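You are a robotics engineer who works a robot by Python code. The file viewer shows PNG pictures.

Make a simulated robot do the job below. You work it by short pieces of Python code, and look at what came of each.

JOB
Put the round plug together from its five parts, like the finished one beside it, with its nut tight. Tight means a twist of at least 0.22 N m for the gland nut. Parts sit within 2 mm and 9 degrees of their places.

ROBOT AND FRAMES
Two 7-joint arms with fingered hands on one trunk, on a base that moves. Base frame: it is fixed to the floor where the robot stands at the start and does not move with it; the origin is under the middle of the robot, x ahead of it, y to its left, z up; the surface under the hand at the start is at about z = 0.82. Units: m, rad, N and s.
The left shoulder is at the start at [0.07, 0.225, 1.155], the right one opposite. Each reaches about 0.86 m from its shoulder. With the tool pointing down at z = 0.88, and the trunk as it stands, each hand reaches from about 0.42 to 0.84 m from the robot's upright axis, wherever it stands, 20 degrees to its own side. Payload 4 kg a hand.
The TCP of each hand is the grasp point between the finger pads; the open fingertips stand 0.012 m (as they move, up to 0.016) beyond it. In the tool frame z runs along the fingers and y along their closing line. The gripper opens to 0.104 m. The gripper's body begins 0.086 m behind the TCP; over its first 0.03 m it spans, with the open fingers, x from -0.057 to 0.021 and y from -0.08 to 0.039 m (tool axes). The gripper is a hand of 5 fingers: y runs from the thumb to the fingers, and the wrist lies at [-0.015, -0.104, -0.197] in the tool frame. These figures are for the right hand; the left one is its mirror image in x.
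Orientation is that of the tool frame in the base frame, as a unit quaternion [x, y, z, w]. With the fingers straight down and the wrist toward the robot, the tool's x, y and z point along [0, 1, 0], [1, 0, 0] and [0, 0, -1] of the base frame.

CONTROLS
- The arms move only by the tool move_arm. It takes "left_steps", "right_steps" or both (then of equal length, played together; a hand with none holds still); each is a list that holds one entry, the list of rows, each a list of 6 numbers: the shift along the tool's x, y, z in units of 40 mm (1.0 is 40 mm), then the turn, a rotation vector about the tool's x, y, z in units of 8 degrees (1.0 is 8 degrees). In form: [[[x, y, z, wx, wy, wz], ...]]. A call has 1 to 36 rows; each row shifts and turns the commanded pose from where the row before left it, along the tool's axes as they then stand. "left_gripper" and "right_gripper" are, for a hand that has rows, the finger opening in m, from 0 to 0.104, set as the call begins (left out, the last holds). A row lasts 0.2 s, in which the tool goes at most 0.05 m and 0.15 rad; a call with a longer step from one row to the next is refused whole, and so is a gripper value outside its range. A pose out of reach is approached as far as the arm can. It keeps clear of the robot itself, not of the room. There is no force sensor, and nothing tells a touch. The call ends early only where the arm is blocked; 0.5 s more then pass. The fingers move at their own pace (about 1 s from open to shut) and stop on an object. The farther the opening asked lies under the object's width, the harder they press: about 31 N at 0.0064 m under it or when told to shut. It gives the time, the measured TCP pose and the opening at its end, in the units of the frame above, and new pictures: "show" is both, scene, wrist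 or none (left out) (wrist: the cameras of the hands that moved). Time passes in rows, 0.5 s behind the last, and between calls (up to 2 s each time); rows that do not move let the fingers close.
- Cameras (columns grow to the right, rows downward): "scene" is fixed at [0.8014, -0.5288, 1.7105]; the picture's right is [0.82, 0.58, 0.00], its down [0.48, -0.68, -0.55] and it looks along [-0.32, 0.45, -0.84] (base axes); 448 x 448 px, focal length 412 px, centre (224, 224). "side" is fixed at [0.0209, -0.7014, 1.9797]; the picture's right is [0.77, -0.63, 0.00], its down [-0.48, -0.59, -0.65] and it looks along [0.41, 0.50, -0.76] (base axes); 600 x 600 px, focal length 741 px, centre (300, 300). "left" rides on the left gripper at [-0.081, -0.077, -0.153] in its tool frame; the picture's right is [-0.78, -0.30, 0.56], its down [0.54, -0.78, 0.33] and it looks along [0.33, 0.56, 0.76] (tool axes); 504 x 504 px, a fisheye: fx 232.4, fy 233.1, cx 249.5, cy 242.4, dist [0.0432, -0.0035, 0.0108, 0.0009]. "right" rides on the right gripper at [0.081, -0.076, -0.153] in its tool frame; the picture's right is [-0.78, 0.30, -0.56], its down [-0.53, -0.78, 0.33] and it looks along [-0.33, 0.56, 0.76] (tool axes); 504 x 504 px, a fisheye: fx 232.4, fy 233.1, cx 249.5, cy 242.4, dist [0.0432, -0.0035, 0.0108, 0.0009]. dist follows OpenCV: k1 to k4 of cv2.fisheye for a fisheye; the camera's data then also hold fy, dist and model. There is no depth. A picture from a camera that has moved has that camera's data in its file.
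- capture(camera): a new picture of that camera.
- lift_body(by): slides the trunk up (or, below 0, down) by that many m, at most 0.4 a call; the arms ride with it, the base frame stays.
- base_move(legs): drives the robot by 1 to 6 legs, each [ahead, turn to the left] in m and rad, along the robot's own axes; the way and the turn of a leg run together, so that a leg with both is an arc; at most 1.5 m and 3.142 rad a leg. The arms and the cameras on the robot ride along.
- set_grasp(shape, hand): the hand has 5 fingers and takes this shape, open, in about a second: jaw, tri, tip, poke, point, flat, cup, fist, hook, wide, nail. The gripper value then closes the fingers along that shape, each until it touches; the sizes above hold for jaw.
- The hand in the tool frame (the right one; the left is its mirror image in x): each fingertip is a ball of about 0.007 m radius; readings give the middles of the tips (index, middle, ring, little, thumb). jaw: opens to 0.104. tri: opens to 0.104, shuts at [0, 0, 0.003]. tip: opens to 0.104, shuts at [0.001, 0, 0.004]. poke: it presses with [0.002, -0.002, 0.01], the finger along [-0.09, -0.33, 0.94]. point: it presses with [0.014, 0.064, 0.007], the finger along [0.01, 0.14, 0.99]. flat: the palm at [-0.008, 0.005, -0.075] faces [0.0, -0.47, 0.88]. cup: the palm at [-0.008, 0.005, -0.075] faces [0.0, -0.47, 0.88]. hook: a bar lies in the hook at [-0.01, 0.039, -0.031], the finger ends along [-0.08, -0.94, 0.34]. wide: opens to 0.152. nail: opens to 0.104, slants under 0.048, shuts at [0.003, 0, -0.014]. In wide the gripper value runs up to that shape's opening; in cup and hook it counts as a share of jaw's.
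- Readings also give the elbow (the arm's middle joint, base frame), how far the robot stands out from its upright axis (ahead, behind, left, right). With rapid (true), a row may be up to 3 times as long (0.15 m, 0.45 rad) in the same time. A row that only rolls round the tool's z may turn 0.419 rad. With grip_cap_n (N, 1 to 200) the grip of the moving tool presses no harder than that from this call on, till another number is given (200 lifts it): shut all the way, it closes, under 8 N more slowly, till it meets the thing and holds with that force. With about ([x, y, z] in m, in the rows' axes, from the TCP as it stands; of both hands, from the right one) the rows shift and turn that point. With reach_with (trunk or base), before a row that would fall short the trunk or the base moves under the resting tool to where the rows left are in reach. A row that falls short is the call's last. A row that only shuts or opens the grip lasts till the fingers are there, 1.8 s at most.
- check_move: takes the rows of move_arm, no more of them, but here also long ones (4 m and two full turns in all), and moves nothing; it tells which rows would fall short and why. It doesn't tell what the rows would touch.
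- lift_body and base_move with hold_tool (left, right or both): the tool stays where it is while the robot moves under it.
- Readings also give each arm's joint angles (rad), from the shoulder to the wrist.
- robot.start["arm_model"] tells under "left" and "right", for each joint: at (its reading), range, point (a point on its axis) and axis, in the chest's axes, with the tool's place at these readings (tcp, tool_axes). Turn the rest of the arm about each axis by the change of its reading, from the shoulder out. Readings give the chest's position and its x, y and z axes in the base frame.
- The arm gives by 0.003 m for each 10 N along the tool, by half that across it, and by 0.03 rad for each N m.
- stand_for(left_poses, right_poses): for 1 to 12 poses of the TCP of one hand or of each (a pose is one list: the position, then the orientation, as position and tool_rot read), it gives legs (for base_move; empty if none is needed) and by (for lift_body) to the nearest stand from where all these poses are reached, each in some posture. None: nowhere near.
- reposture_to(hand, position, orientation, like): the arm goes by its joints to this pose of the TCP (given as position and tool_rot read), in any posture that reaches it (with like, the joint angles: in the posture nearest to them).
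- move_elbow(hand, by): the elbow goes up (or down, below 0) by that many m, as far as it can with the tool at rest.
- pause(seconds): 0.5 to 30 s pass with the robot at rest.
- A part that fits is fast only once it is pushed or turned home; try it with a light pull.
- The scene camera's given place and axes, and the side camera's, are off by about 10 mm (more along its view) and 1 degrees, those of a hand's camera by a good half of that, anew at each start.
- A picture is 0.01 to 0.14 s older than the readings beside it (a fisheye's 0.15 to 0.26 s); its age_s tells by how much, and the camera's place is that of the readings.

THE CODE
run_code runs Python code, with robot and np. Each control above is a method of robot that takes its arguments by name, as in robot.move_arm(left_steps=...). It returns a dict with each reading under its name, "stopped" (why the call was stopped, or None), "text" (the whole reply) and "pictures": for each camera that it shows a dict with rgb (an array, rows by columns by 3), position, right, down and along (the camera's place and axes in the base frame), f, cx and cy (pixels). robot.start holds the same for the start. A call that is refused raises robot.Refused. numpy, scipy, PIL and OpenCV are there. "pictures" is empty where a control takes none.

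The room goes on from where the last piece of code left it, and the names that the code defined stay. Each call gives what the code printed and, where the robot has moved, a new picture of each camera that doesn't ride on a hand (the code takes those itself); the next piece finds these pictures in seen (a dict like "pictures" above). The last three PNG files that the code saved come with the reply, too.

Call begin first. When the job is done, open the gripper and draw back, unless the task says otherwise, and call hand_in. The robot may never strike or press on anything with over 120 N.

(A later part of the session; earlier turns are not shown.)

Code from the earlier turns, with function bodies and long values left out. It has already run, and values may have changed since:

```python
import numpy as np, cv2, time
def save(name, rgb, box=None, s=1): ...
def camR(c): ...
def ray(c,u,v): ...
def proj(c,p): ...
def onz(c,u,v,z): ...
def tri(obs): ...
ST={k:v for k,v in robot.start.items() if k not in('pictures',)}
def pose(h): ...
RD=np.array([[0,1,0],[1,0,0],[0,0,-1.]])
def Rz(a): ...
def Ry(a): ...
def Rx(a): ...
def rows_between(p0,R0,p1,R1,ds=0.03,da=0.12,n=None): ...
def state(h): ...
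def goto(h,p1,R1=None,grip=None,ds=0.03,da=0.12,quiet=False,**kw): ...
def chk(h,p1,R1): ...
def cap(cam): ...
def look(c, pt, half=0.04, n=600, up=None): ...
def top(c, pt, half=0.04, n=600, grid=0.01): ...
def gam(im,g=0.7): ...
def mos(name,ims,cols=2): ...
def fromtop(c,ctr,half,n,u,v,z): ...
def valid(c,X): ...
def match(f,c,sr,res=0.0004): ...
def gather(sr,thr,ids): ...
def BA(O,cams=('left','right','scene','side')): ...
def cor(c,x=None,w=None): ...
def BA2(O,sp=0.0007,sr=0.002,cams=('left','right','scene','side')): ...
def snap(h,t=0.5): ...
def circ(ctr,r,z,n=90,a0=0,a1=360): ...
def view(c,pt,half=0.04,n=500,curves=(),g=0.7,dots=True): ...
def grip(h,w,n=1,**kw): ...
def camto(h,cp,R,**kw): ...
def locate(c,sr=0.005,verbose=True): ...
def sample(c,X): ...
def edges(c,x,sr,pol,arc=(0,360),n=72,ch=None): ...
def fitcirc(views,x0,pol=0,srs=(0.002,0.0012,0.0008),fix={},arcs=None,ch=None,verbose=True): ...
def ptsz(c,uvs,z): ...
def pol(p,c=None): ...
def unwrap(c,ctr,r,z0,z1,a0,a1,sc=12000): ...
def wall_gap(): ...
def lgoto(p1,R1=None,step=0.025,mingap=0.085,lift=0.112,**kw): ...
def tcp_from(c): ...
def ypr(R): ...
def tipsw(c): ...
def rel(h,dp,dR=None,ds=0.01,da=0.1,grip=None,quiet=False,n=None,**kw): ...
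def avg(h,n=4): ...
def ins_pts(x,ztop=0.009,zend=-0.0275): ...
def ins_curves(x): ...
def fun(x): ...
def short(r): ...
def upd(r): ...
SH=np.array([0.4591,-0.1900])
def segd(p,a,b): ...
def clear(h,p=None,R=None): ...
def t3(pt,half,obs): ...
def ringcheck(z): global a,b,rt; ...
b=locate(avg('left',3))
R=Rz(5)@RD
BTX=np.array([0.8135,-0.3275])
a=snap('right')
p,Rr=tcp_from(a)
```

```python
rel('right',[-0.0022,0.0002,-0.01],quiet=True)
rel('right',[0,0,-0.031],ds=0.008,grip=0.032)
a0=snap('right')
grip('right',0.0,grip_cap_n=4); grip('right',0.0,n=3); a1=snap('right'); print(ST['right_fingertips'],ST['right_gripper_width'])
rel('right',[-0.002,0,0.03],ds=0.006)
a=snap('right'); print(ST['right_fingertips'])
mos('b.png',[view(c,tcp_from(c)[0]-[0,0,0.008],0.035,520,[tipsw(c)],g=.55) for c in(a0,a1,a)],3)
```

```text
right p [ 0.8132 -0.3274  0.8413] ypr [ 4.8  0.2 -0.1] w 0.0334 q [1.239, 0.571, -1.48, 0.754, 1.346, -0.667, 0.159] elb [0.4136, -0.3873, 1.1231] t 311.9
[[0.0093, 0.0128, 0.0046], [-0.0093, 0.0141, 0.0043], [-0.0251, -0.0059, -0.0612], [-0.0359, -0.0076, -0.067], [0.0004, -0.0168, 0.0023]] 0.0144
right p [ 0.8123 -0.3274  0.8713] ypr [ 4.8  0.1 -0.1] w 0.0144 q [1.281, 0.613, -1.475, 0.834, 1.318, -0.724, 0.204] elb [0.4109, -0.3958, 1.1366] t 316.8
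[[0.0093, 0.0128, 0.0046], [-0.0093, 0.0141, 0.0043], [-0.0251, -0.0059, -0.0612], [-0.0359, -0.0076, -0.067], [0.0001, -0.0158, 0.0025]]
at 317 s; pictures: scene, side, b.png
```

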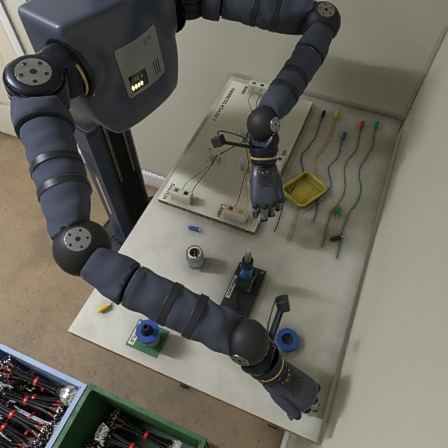

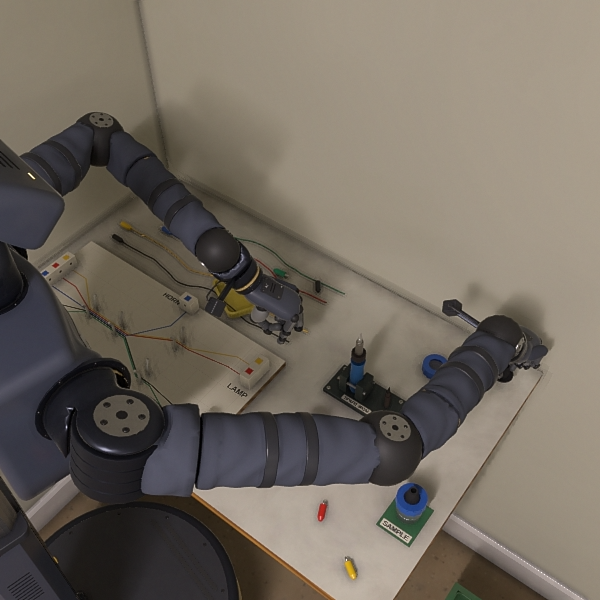

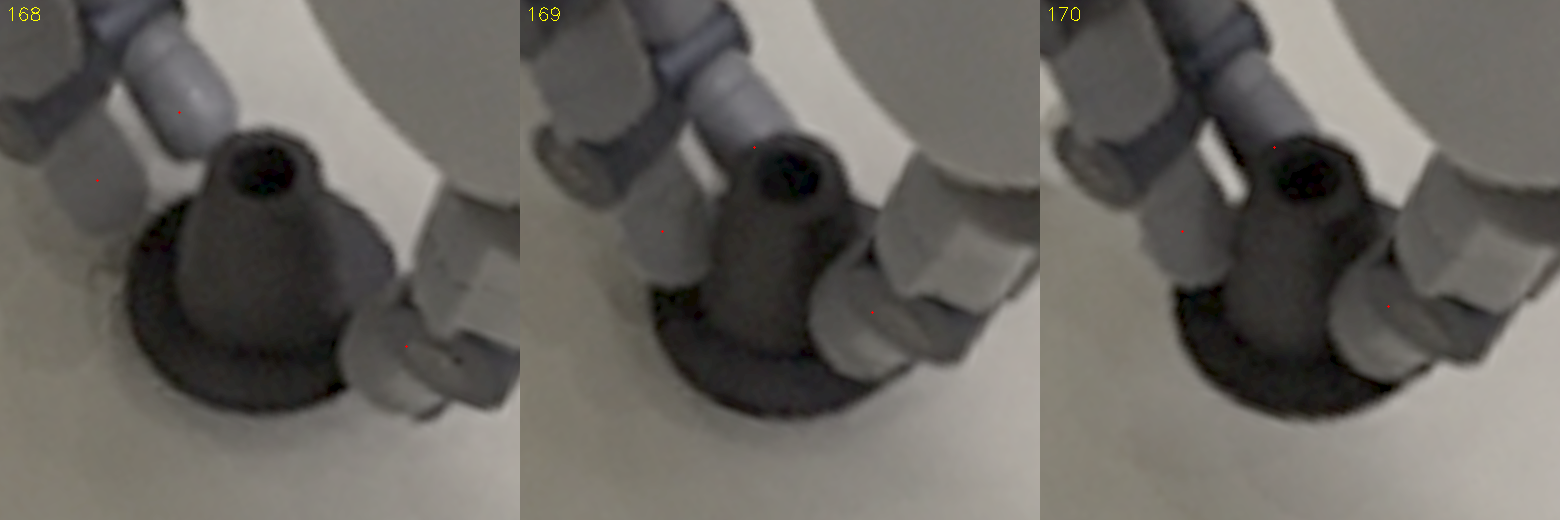

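```python
goto('right',[0.79,-0.33,0.96],Rz(5)@RD,quiet=True,ds=0.02)
goto('right',[0.52,-0.32,1.0],Rz(40)@RD,quiet=True,ds=0.025)
goto('right',[0.50,-0.27,1.08],Rz(50)@RD,quiet=True,ds=0.025)
goto('right',[0.515,-0.17,1.08],Rz(60)@RD,ds=0.025); print(clear('right'))
upd(robot.pause(seconds=0.5)); b=locate(avg('left',3)); p,_=pose('right')
mos('b.png',[view(b,p-[0,0,0.01],0.04,800,[circ(p,0.019,p[2]-0.0223)],g=.55)],1)
```

```text
err mm [ 0.2  2.2 -0.7] deg [ 0.19 -0.17 -0.13]
right p [ 0.5152 -0.1678  1.0793] ypr [59.9 -0.3 -0.1] w 0.0123 q [1.456, 1.124, -1.265, 2.145, 1.655, -1.117, -0.026] elb [0.2989, -0.517, 1.2177] t 325.5
{'fore': np.float64(0.27), 'hand': np.float64(0.109), 'cam': np.float64(0.268), 'wall': 0.252}
loc 173 12 [ 0.  -0.6  0.9 -0.8 -0.3 -1.4] res 0.23
at 326 s; pictures: scene, side, b.png
```

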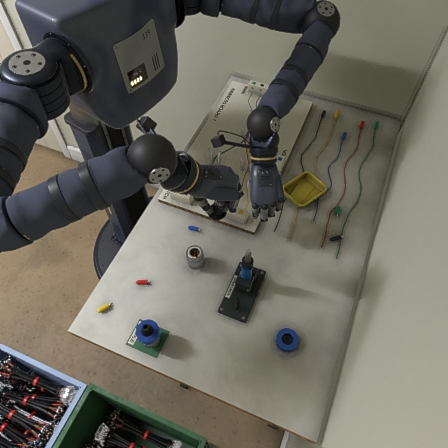

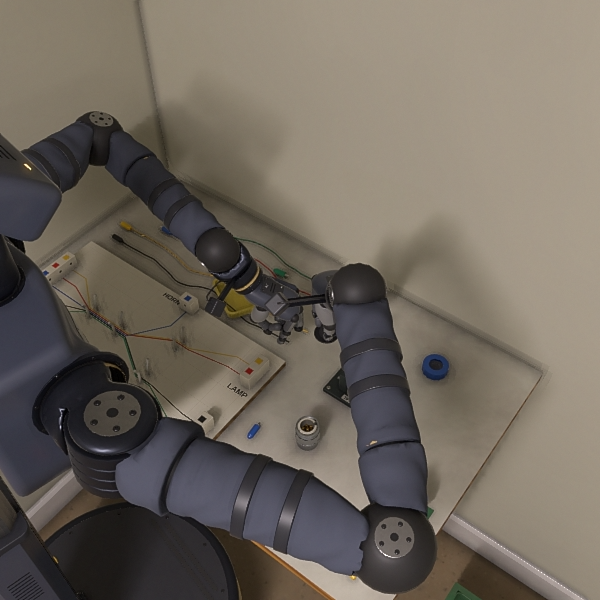

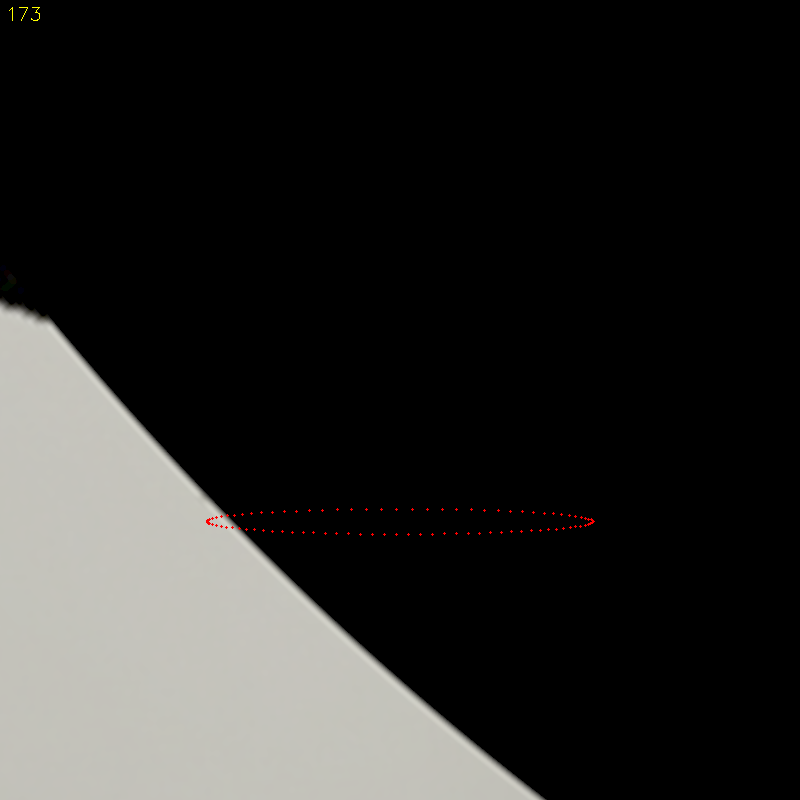

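```python
camto('left',[0.40,0.0,1.05],Rz(-55)@Ry(-25)@RD,ds=0.02); print(clear('left'),wall_gap())
upd(robot.pause(seconds=0.5)); b=locate(avg('left',3)); p,_=pose('right')
mos('b.png',[view(b,p-[0,0,0.01],0.04,800,[circ(p,0.019,p[2]-0.0223)],g=.55)],1)
```

```text
err mm [-1.7 -0.8 -1.2] deg [-0.06 -0.05 -0.17]
left p [ 0.5414 -0.0652  0.9426] ypr [-55.2 -25.1   0. ] w 0.0 q [1.187, 0.599, -1.621, 2.039, 0.344, -0.623, 0.97] elb [0.4027, 0.3976, 1.1156] t 327.3
{'fore': np.float64(0.255), 'hand': np.float64(0.077), 'cam': np.float64(0.228), 'wall': 0.212} 0.13290039999999997
loc 176 15 [0.1 0.3 0.6 2.9 0.5 1.2] res 0.18
at 328 s; pictures: scene, side, b.png
```

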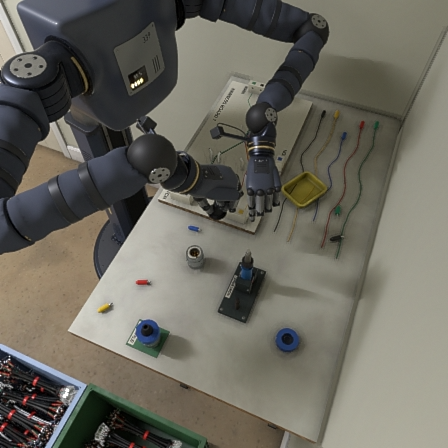

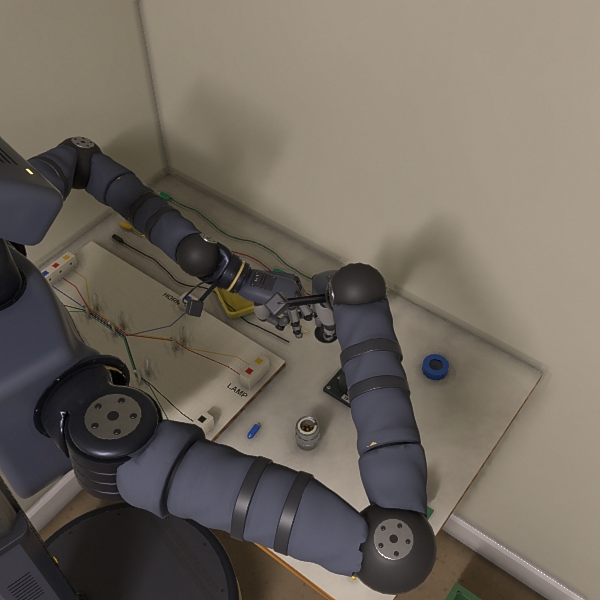

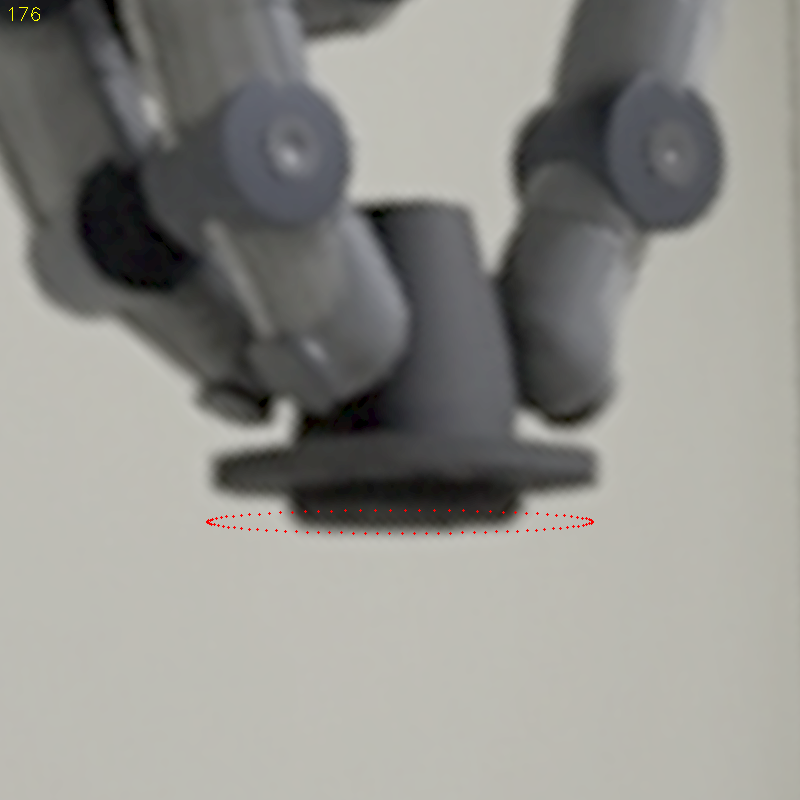

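```python
SH=np.array([0.4589,-0.1899]); R=Rz(60)@RD
goto('right',[*SH,1.04],R,quiet=True,ds=0.02)
goto('right',[*SH,0.93],R,quiet=True,ds=0.02)
goto('right',[0.4592,-0.1893,0.901],R,ds=0.008); print(clear('right'))
def bootcheck():
    global a,b,fl
    upd(robot.pause(seconds=0.5))
    a=locate(avg('right',3)); b=locate(avg('left',3)); p,Rr=tcp_from(a); print(p,ypr(Rr),ST['right_fingertips'])
    mos('b.png',[view(c,[*SH,0.878],0.035,800,[circ(SH,0.02,0.871),circ(SH,0.0192,p[2]-0.017),circ(SH,0.0207,0.8555)],g=.55) for c in(a,b)],2)
bootcheck()
```

```text
err mm [2.2 0.7 1.2] deg [ 0.11 -0.03 -0.13]
right p [ 0.4614 -0.1886  0.9022] ypr [59.9 -0.1  0. ] w 0.0137 q [1.087, 1.26, -1.492, 2.248, 1.236, -0.721, -0.04] elb [0.2491, -0.5343, 1.1675] t 331.9
{'fore': np.float64(0.183), 'hand': np.float64(0.055), 'cam': np.float64(0.198), 'wall': 0.31}
loc 179 12 [ 0.7 -0.  -1.2 -1.1 -0.1 -0.9] res 0.15
loc 182 13 [-0.   0.6  0.7  3.   0.9  1.6] res 0.27
[ 0.4599 -0.1874  0.9002] [59.84 -0.11  0.06] [[0.0093, 0.0128, 0.0046], [-0.0093, 0.0141, 0.0043], [-0.0246, -0.0047, -0.0621], [-0.0364, -0.0075, -0.0676], [0.0017, -0.0149, 0.0027]]
at 332 s; pictures: scene, side, b.png
```

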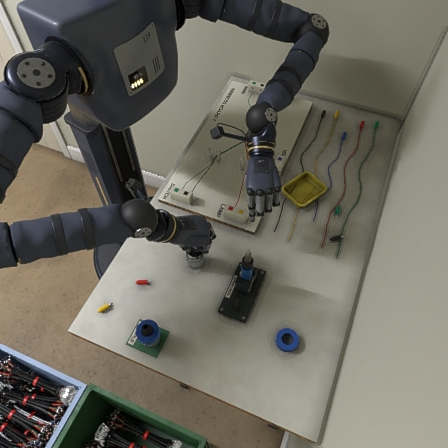

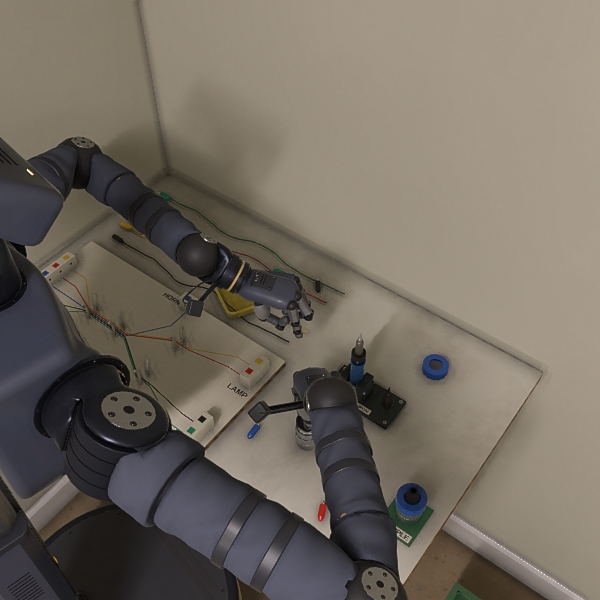

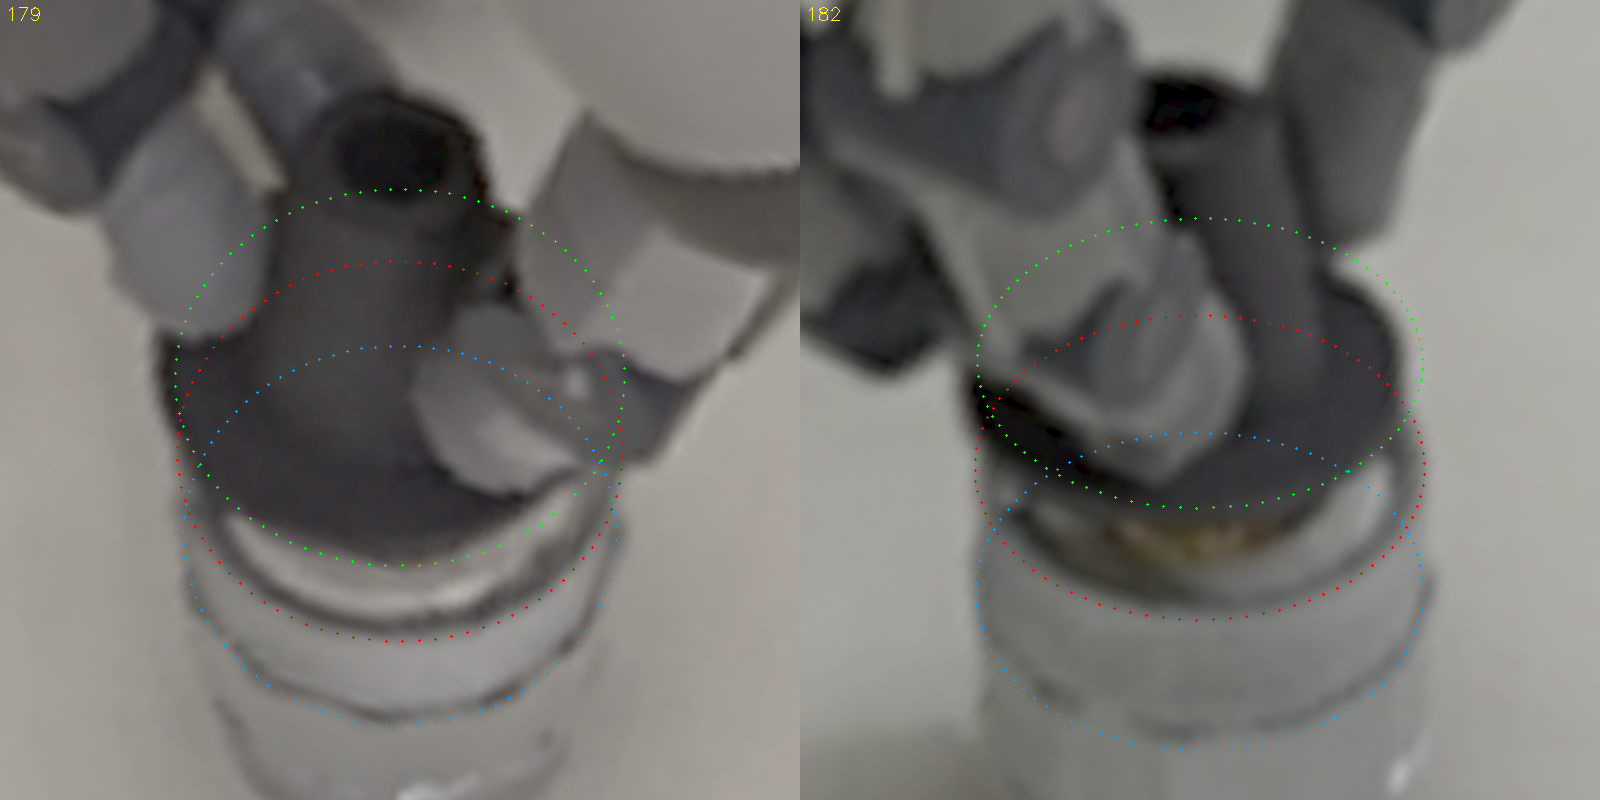

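```python
rel('right',[-0.0012,-0.0021,0],quiet=True)
rel('right',[0,0,-0.006],ds=0.002)
bootcheck()
```

```text
right p [ 0.4591 -0.1892  0.8946] ypr [59.9 -0.1 -0.1] w 0.0137 q [1.073, 1.262, -1.497, 2.243, 1.225, -0.707, -0.045] elb [0.2444, -0.5346, 1.1665] t 334.0
loc 185 12 [ 0.3  0.7 -0.1  0.3 -0.2  0.9] res 0.19
loc 188 13 [-0.   0.5  0.7  3.   0.9  1.7] res 0.3
[ 0.4591 -0.1891  0.8941] [59.82 -0.14  0.01] [[0.0093, 0.0128, 0.0046], [-0.0093, 0.0141, 0.0043], [-0.0246, -0.0047, -0.0621], [-0.0364, -0.0075, -0.0676], [0.0017, -0.0149, 0.0027]]
at 335 s; pictures: scene, side, b.png
```

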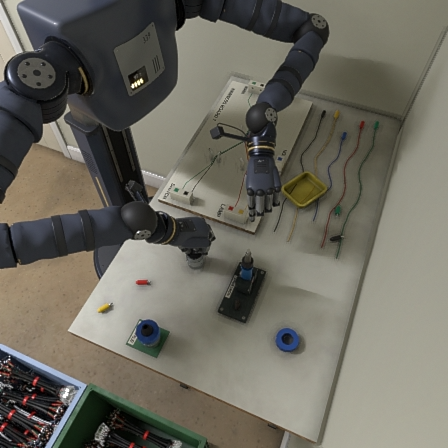

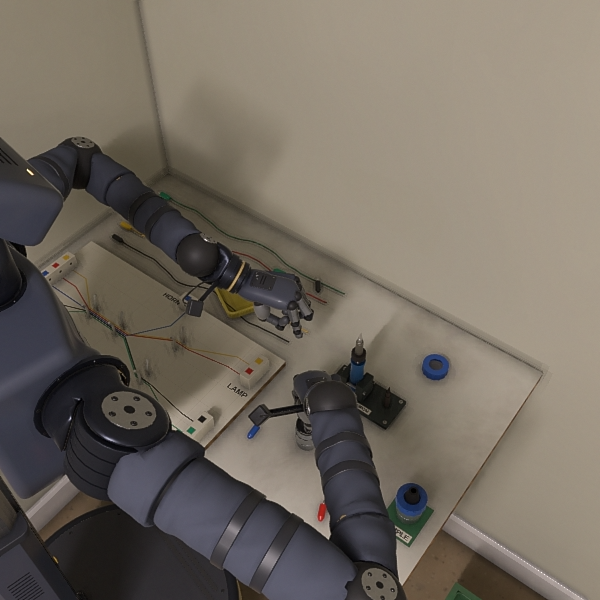

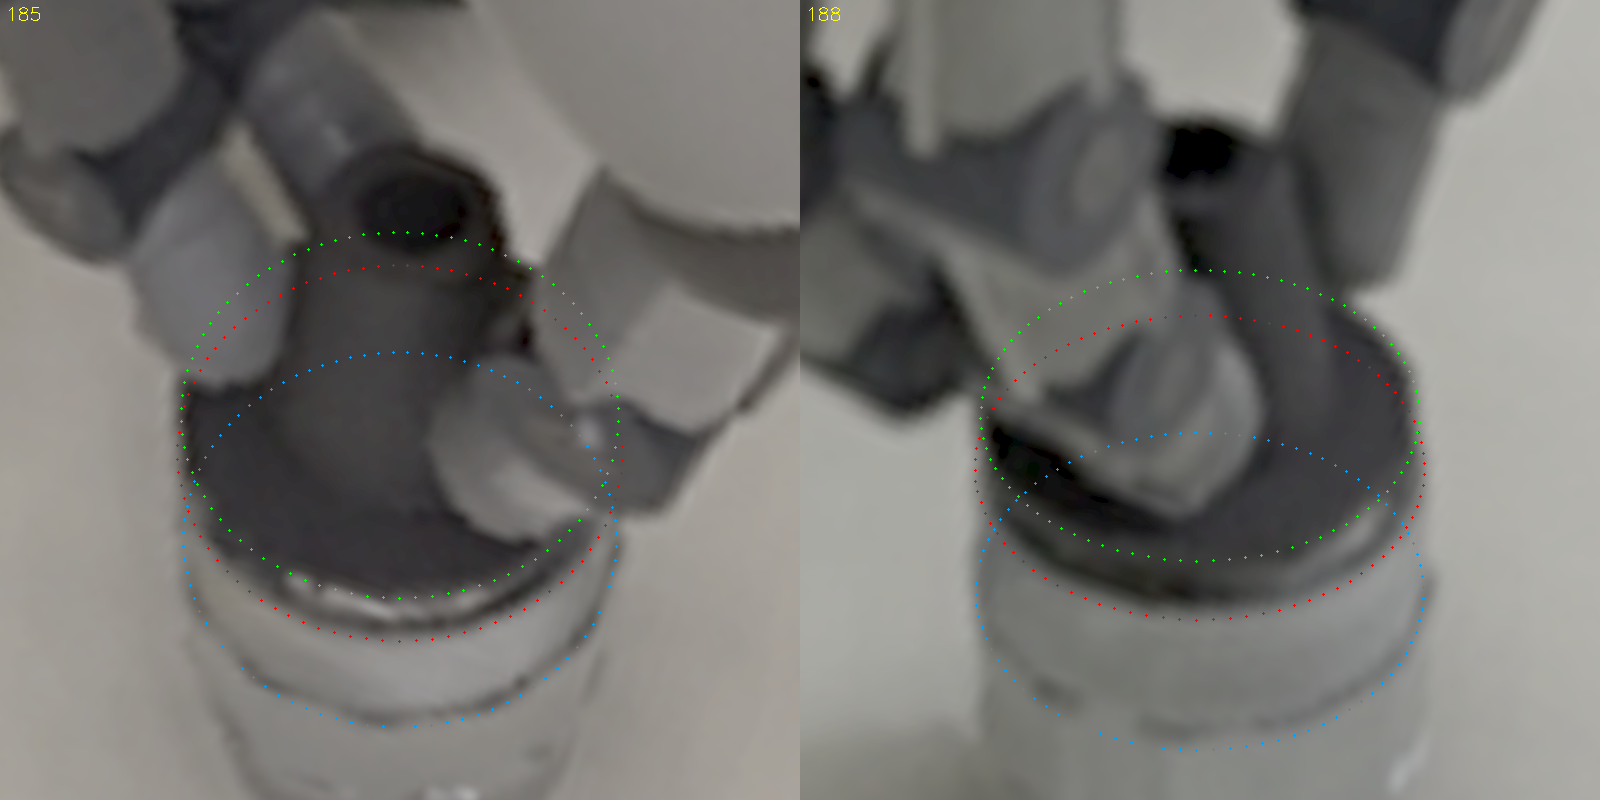

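```python
rel('right',[-0.0003,0,-0.005],ds=0.001)
a0=snap('right'); b0=cap('left')
grip('right',0.0,n=2,grip_cap_n=2); grip('right',0.035)
rel('right',[0,0,0.035],ds=0.008,quiet=True)
upd(robot.pause(seconds=0.5))
a=locate(avg('right',3)); b=locate(avg('left',3))
mos('b.png',[view(c,[*SH,0.878],0.035,600,[circ(SH,0.02,0.871)],g=.55) for c in(a0,b0,a,b)],2)
```

```text
right p [ 0.4594 -0.1906  0.8912] ypr [59.9 -0.3 -0.1] w 0.0124 q [1.065, 1.26, -1.501, 2.236, 1.22, -0.698, -0.049] elb [0.2455, -0.5338, 1.166] t 335.9
loc 193 13 [-0.1 -0.3 -0.9 -0.3 -0.1 -1.5] res 0.17
loc 196 13 [-0.   0.5  0.7  3.1  0.9  1.6] res 0.3
at 341 s; pictures: scene, side, b.png
```

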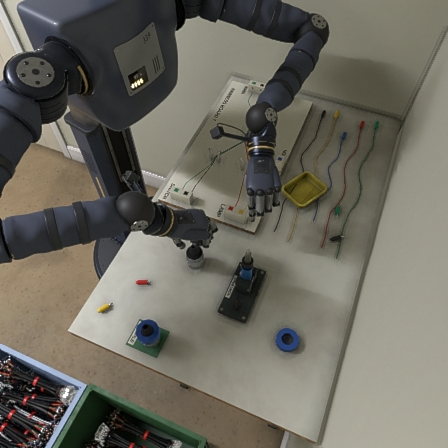

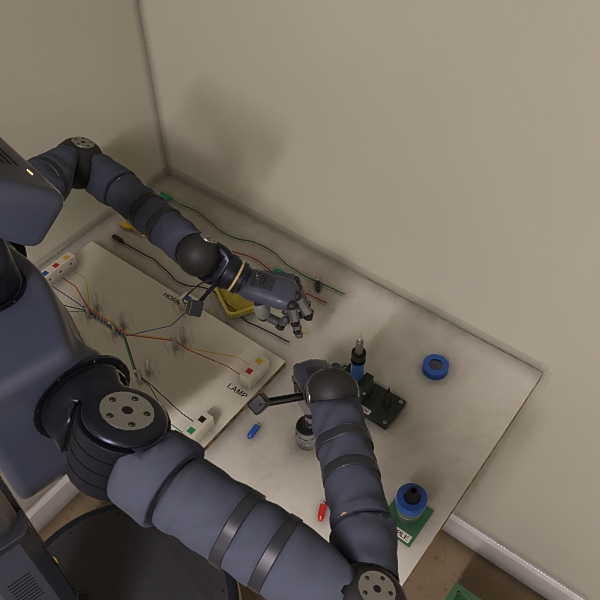

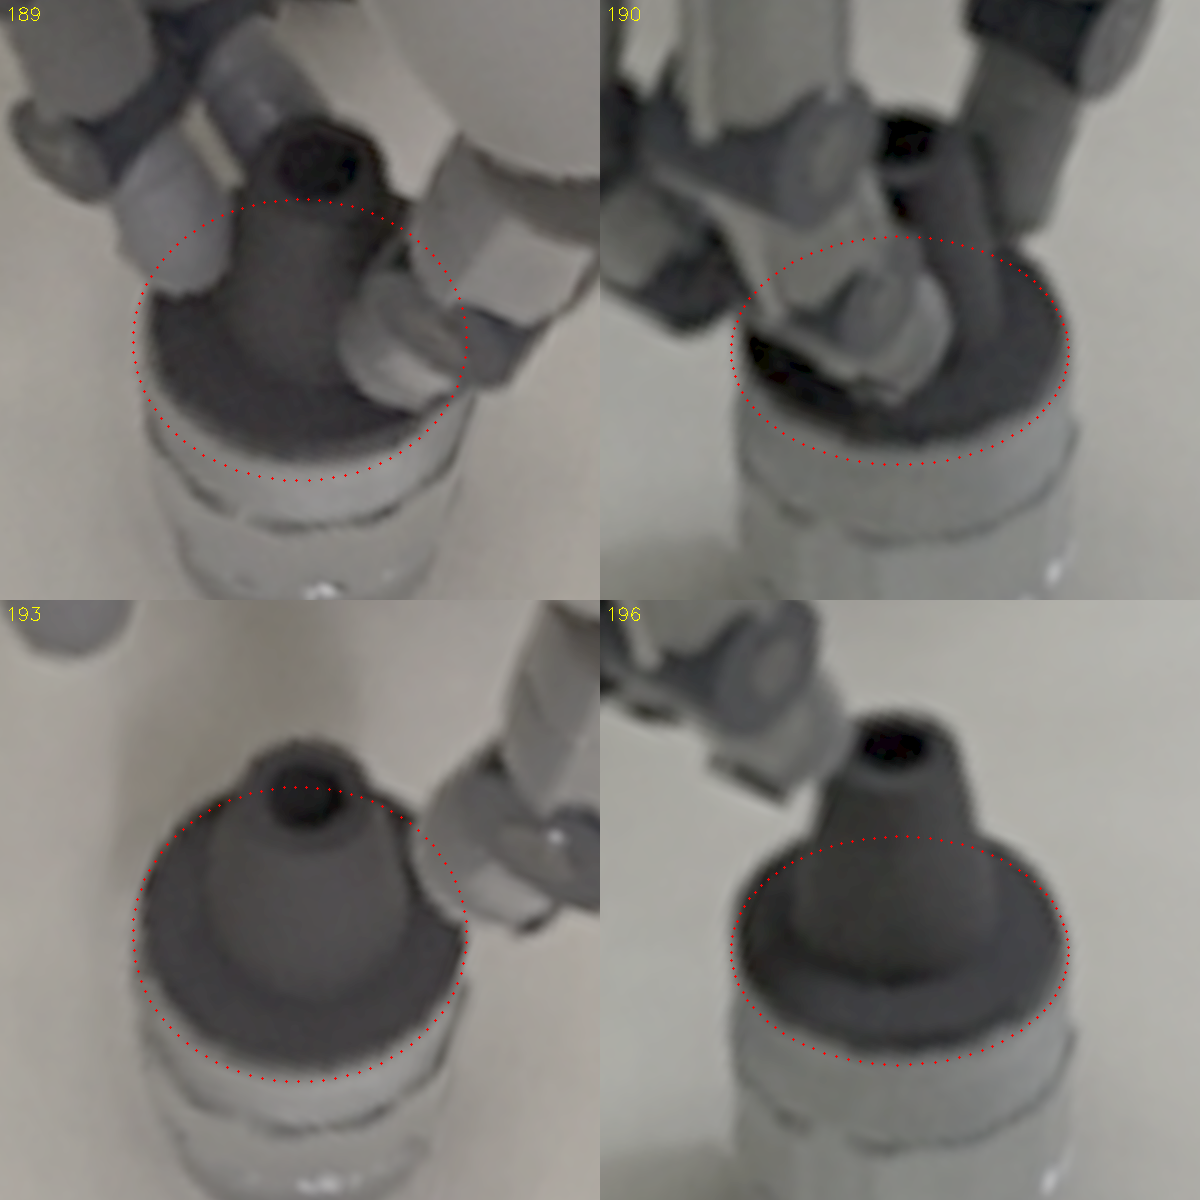

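```python
NT=np.array([0.7443,-0.2286]); R=Rz(65)@RD
goto('right',[0.46,-0.21,0.96],quiet=True)
goto('right',[0.50,-0.32,0.96],R,quiet=True)
print(chk('right',[*NT,0.835],R)[:100], clear('right',np.array([*NT,0.835]),R))
goto('right',[0.72,-0.32,0.95],R,quiet=True); print(clear('right'))
goto('right',[*NT,0.91],R,quiet=True,grip=0.066,ds=0.02)
goto('right',[*NT,0.865],R,ds=0.015); print(clear('right'))
a=locate(snap('right')); p,Rr=tcp_from(a); print(p,ypr(Rr))
mos('b.png',[view(a,[*NT,0.84],0.055,800,[circ(NT,0.0247,0.837),circ(NT,0.0131,0.837),tipsw(a)],g=.6)],1)
```

```text
every row is in reach
right fingertips at the last pose, as now bent (base frame): [[0.746, -0.203,  {'fore': np.float64(0.151), 'hand': np.float64(0.122), 'cam': np.float64(0.07), 'wall': 0.037}
{'fore': np.float64(0.252), 'hand': np.float64(0.149), 'cam': np.float64(0.18), 'wall': 0.082}
err mm [-1.2 -0.7  0.6] deg [ 0.14  0.09 -0.18]
right p [ 0.7431 -0.2293  0.8656] ypr [64.8 -0.1  0.1] w 0.0687 q [1.211, 0.559, -1.332, 0.813, 1.901, -1.033, -1.101] elb [0.4126, -0.3824, 1.1236] t 347.7
{'fore': np.float64(0.148), 'hand': np.float64(0.121), 'cam': np.float64(0.072), 'wall': 0.039}
loc 197 6 [ 0.7 -0.2 -0.  -0.7 -1.  -2.6] res 0.37
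[ 0.7431 -0.2295  0.867 ] [64.74 -0.05  0.17]
at 348 s; pictures: scene, side, b.png
```

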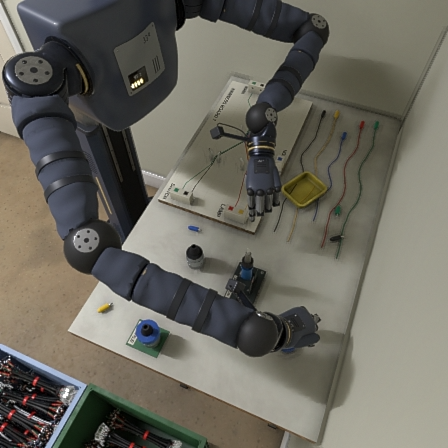

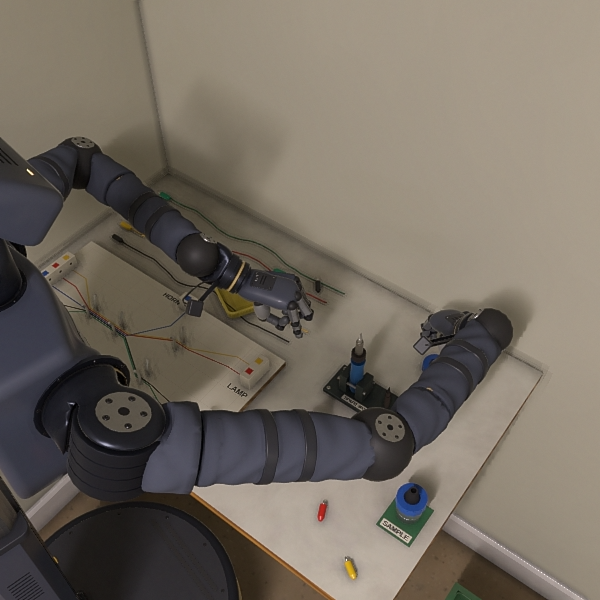

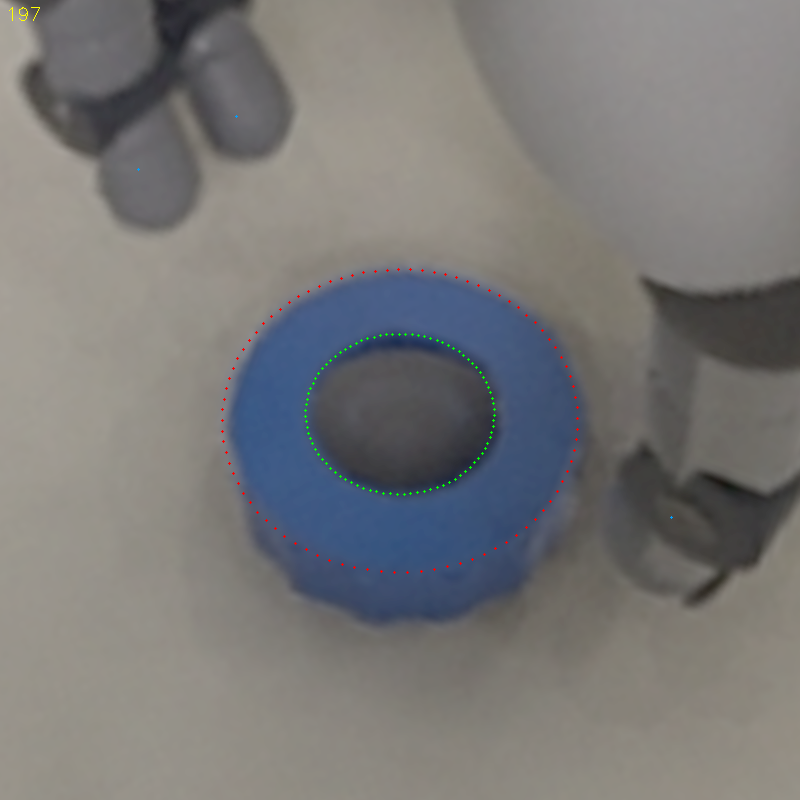

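```python
rel('right',[0.0014,0.0004,-0.008],quiet=True)
rel('right',[0,0,-0.024],ds=0.008,grip=0.06)
a0=snap('right')
grip('right',0.0,grip_cap_n=6); grip('right',0.0,n=3); a1=snap('right'); print(ST['right_fingertips'],ST['right_gripper_width'])
rel('right',[0,0,0.03],ds=0.006)
a=snap('right'); print(ST['right_fingertips'])
mos('b.png',[view(c,tcp_from(c)[0]-[0,0,0.004],0.042,520,[tipsw(c)],g=.6) for c in(a0,a1,a)],3)
```

```text
right p [ 0.7444 -0.2294  0.8346] ypr [64.8 -0.1  0.1] w 0.0611 q [1.164, 0.504, -1.307, 0.709, 1.906, -1.018, -1.183] elb [0.4169, -0.3674, 1.1057] t 350.0
[[0.0089, 0.0268, 0.004], [-0.0079, 0.0271, 0.0036], [-0.0247, -0.0067, -0.0653], [-0.0367, -0.0063, -0.0696], [-0.0004, -0.0317, 0.0034]] 0.0431
right p [ 0.7451 -0.2278  0.8644] ypr [64.8 -0.1  0. ] w 0.0431 q [1.218, 0.546, -1.351, 0.792, 1.918, -1.028, -1.114] elb [0.4153, -0.3789, 1.1257] t 354.7
[[0.0089, 0.0268, 0.004], [-0.0079, 0.0271, 0.0036], [-0.0245, -0.0042, -0.0663], [-0.0371, -0.0059, -0.0709], [-0.0004, -0.0317, 0.0034]]
at 355 s; pictures: scene, side, b.png
```

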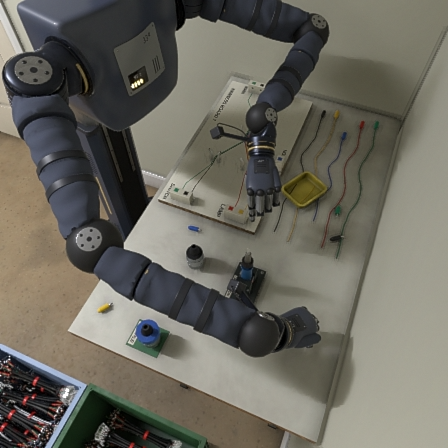

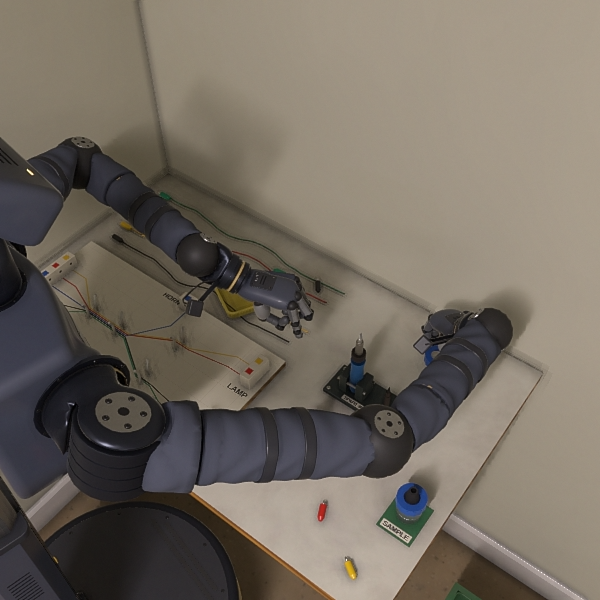

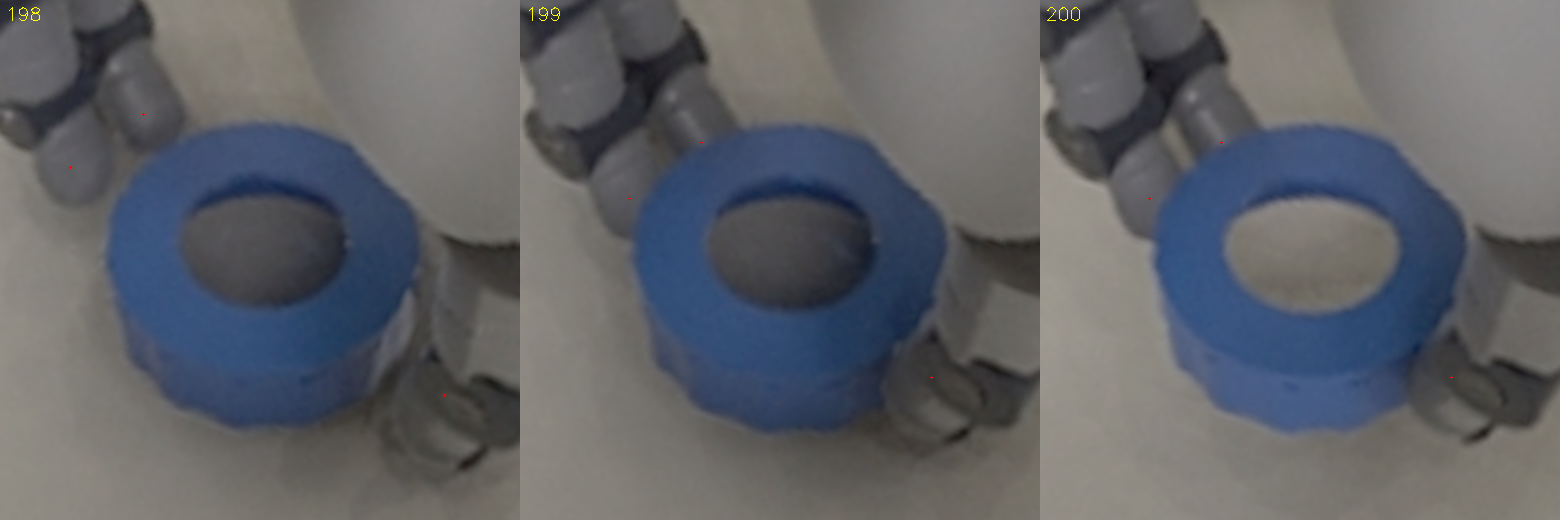

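```python
goto('right',[0.735,-0.30,0.95],quiet=True,ds=0.02)
goto('right',[0.52,-0.32,1.0],Rz(60)@RD,quiet=True,ds=0.025)
goto('right',[0.50,-0.27,1.08],quiet=True,ds=0.025)
goto('right',[0.505,-0.15,1.068],Rz(60)@RD,ds=0.025); print(clear('right'))
upd(robot.pause(seconds=0.5)); b1=locate(avg('left',3)); p1,_=pose('right')
goto('right',[0.51,-0.13,1.115],Rz(60)@RD,ds=0.025)
upd(robot.pause(seconds=0.5)); b2=locate(avg('left',3)); p2,_=pose('right')
mos('b.png',[view(b,p-[0,0,0.005],0.04,800,[circ(p,0.0247,p[2]-0.0155)],g=.55) for b,p in((b1,p1),(b2,p2))],2)
```

```text
err mm [ 0.4  2.2 -1.9] deg [0.03 0.11 0.09]
right p [ 0.5054 -0.1478  1.0661] ypr [60.1  0.   0.1] w 0.0426 q [1.422, 1.073, -1.211, 2.183, 1.609, -1.154, 0.061] elb [0.3109, -0.5089, 1.1924] t 363.1
{'fore': np.float64(0.256), 'hand': np.float64(0.103), 'cam': np.float64(0.261), 'wall': 0.257}
loc 203 16 [-0.   0.3  0.8  2.9  0.5  1.2] res 0.27
err mm [ 0.3 -0.8  1.6] deg [-0.28 -0.16  0.09]
right p [ 0.5103 -0.1308  1.1166] ypr [60.1  0.2 -0.3] w 0.0426 q [1.525, 0.979, -1.159, 2.129, 1.669, -1.262, 0.124] elb [0.3404, -0.488, 1.2093] t 364.5
loc 206 16 [-0.   0.4  0.6  2.7  0.6  1. ] res 0.3
at 365 s; pictures: scene, side, b.png
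```

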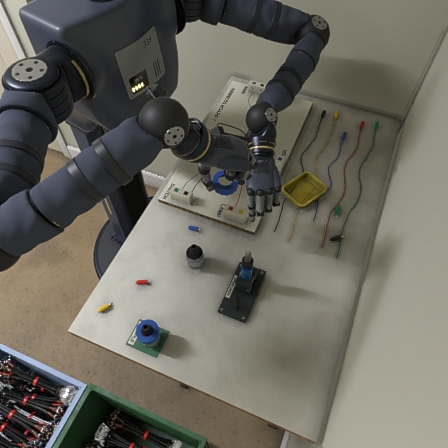

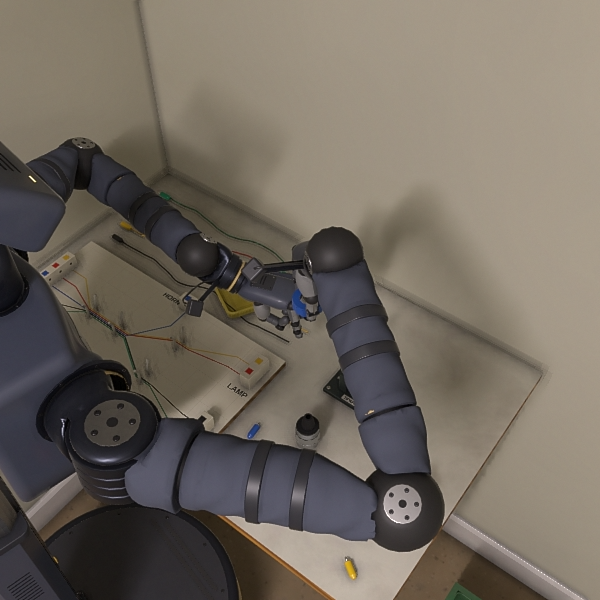

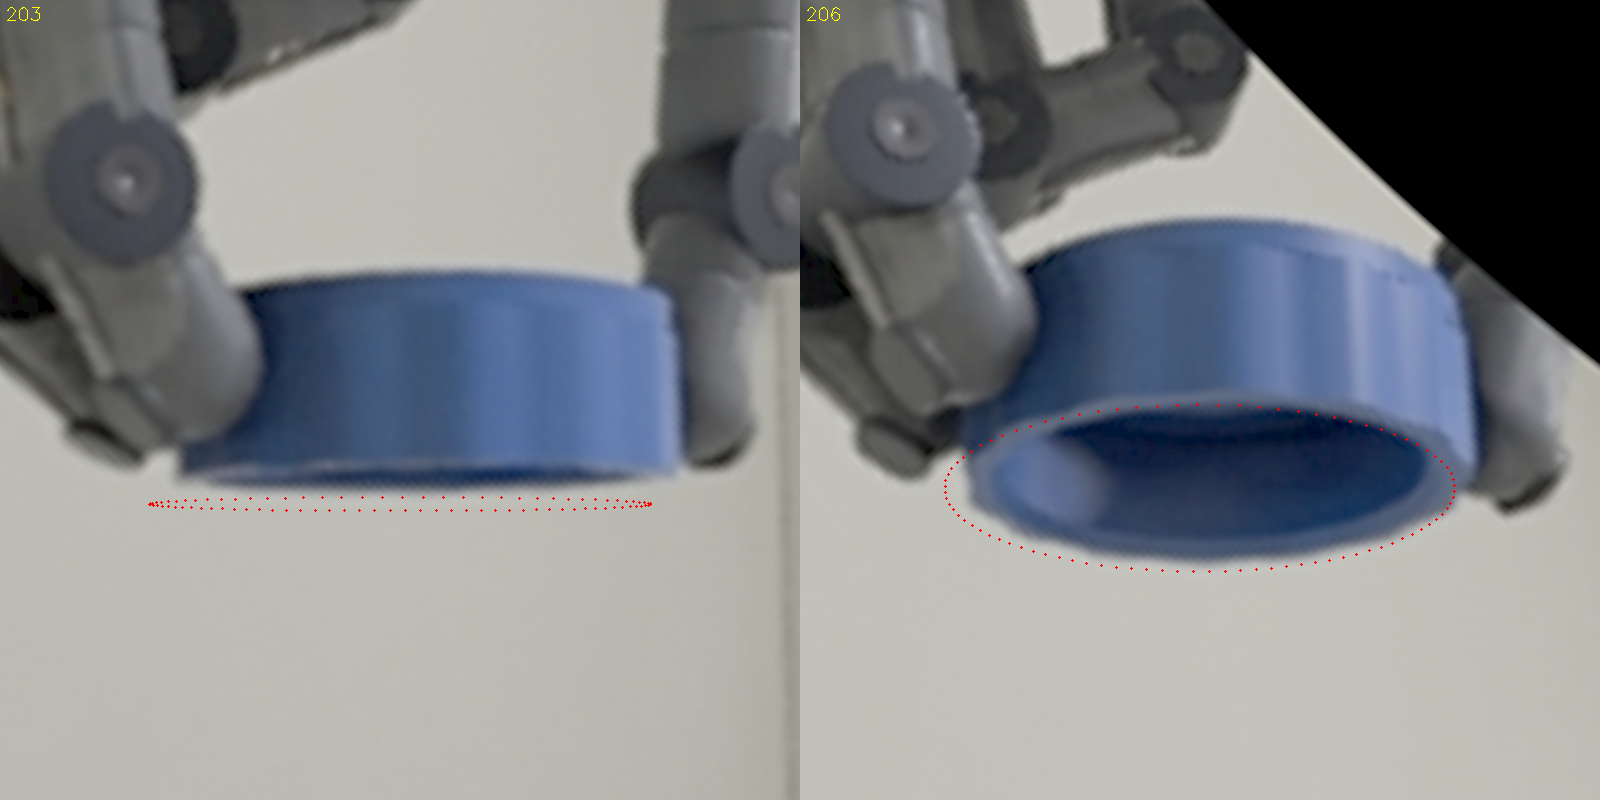

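```python
R=Rz(60)@RD; off=R@np.array([0,0.0018,0])
goto('right',[*(SH+off[:2]),1.05],R,quiet=True,ds=0.02)
goto('right',[*(SH+off[:2]),0.95],R,quiet=True,ds=0.02)
goto('right',[*(SH+off[:2]),0.92],R,ds=0.01)
def nutcheck(fit=True):
    global a,b,nh
    upd(robot.pause(seconds=0.5))
    a=locate(avg('right',3)); b=locate(avg('left',3)); p,Rr=tcp_from(a); print(p,ypr(Rr),ST['right_fingertips'])
    mos('b.png',[view(c,[*SH,0.89],0.045,800,[circ(SH,0.0207,0.8555),circ(SH,0.0131,p[2]+0.0045),circ(SH,0.0247,p[2]-0.0135)],g=.55) for c in(a,b)],2)
nutcheck()
```

```text
err mm [-0.5  0.   1. ] deg [ 0.22 -0.06  0.09]
right p [ 0.4593 -0.1883  0.921 ] ypr [60.1 -0.2  0.1] w 0.0426 q [1.093, 1.286, -1.393, 2.288, 1.321, -0.799, -0.056] elb [0.2396, -0.5344, 1.1605] t 369.0
loc 209 12 [ 0.3  1.2 -0.7  1.4  1.  -1.2] res 0.27
loc 212 14 [0.  0.5 0.7 3.2 0.9 1.6] res 0.34
[ 0.4583 -0.1886  0.9198] [60.15 -0.14  0.3 ] [[0.0089, 0.0268, 0.004], [-0.0083, 0.0276, 0.0043], [-0.0245, -0.0042, -0.0663], [-0.0371, -0.0059, -0.0709], [0.0017, -0.0313, 0.0029]]
at 370 s; pictures: scene, side, b.png
```

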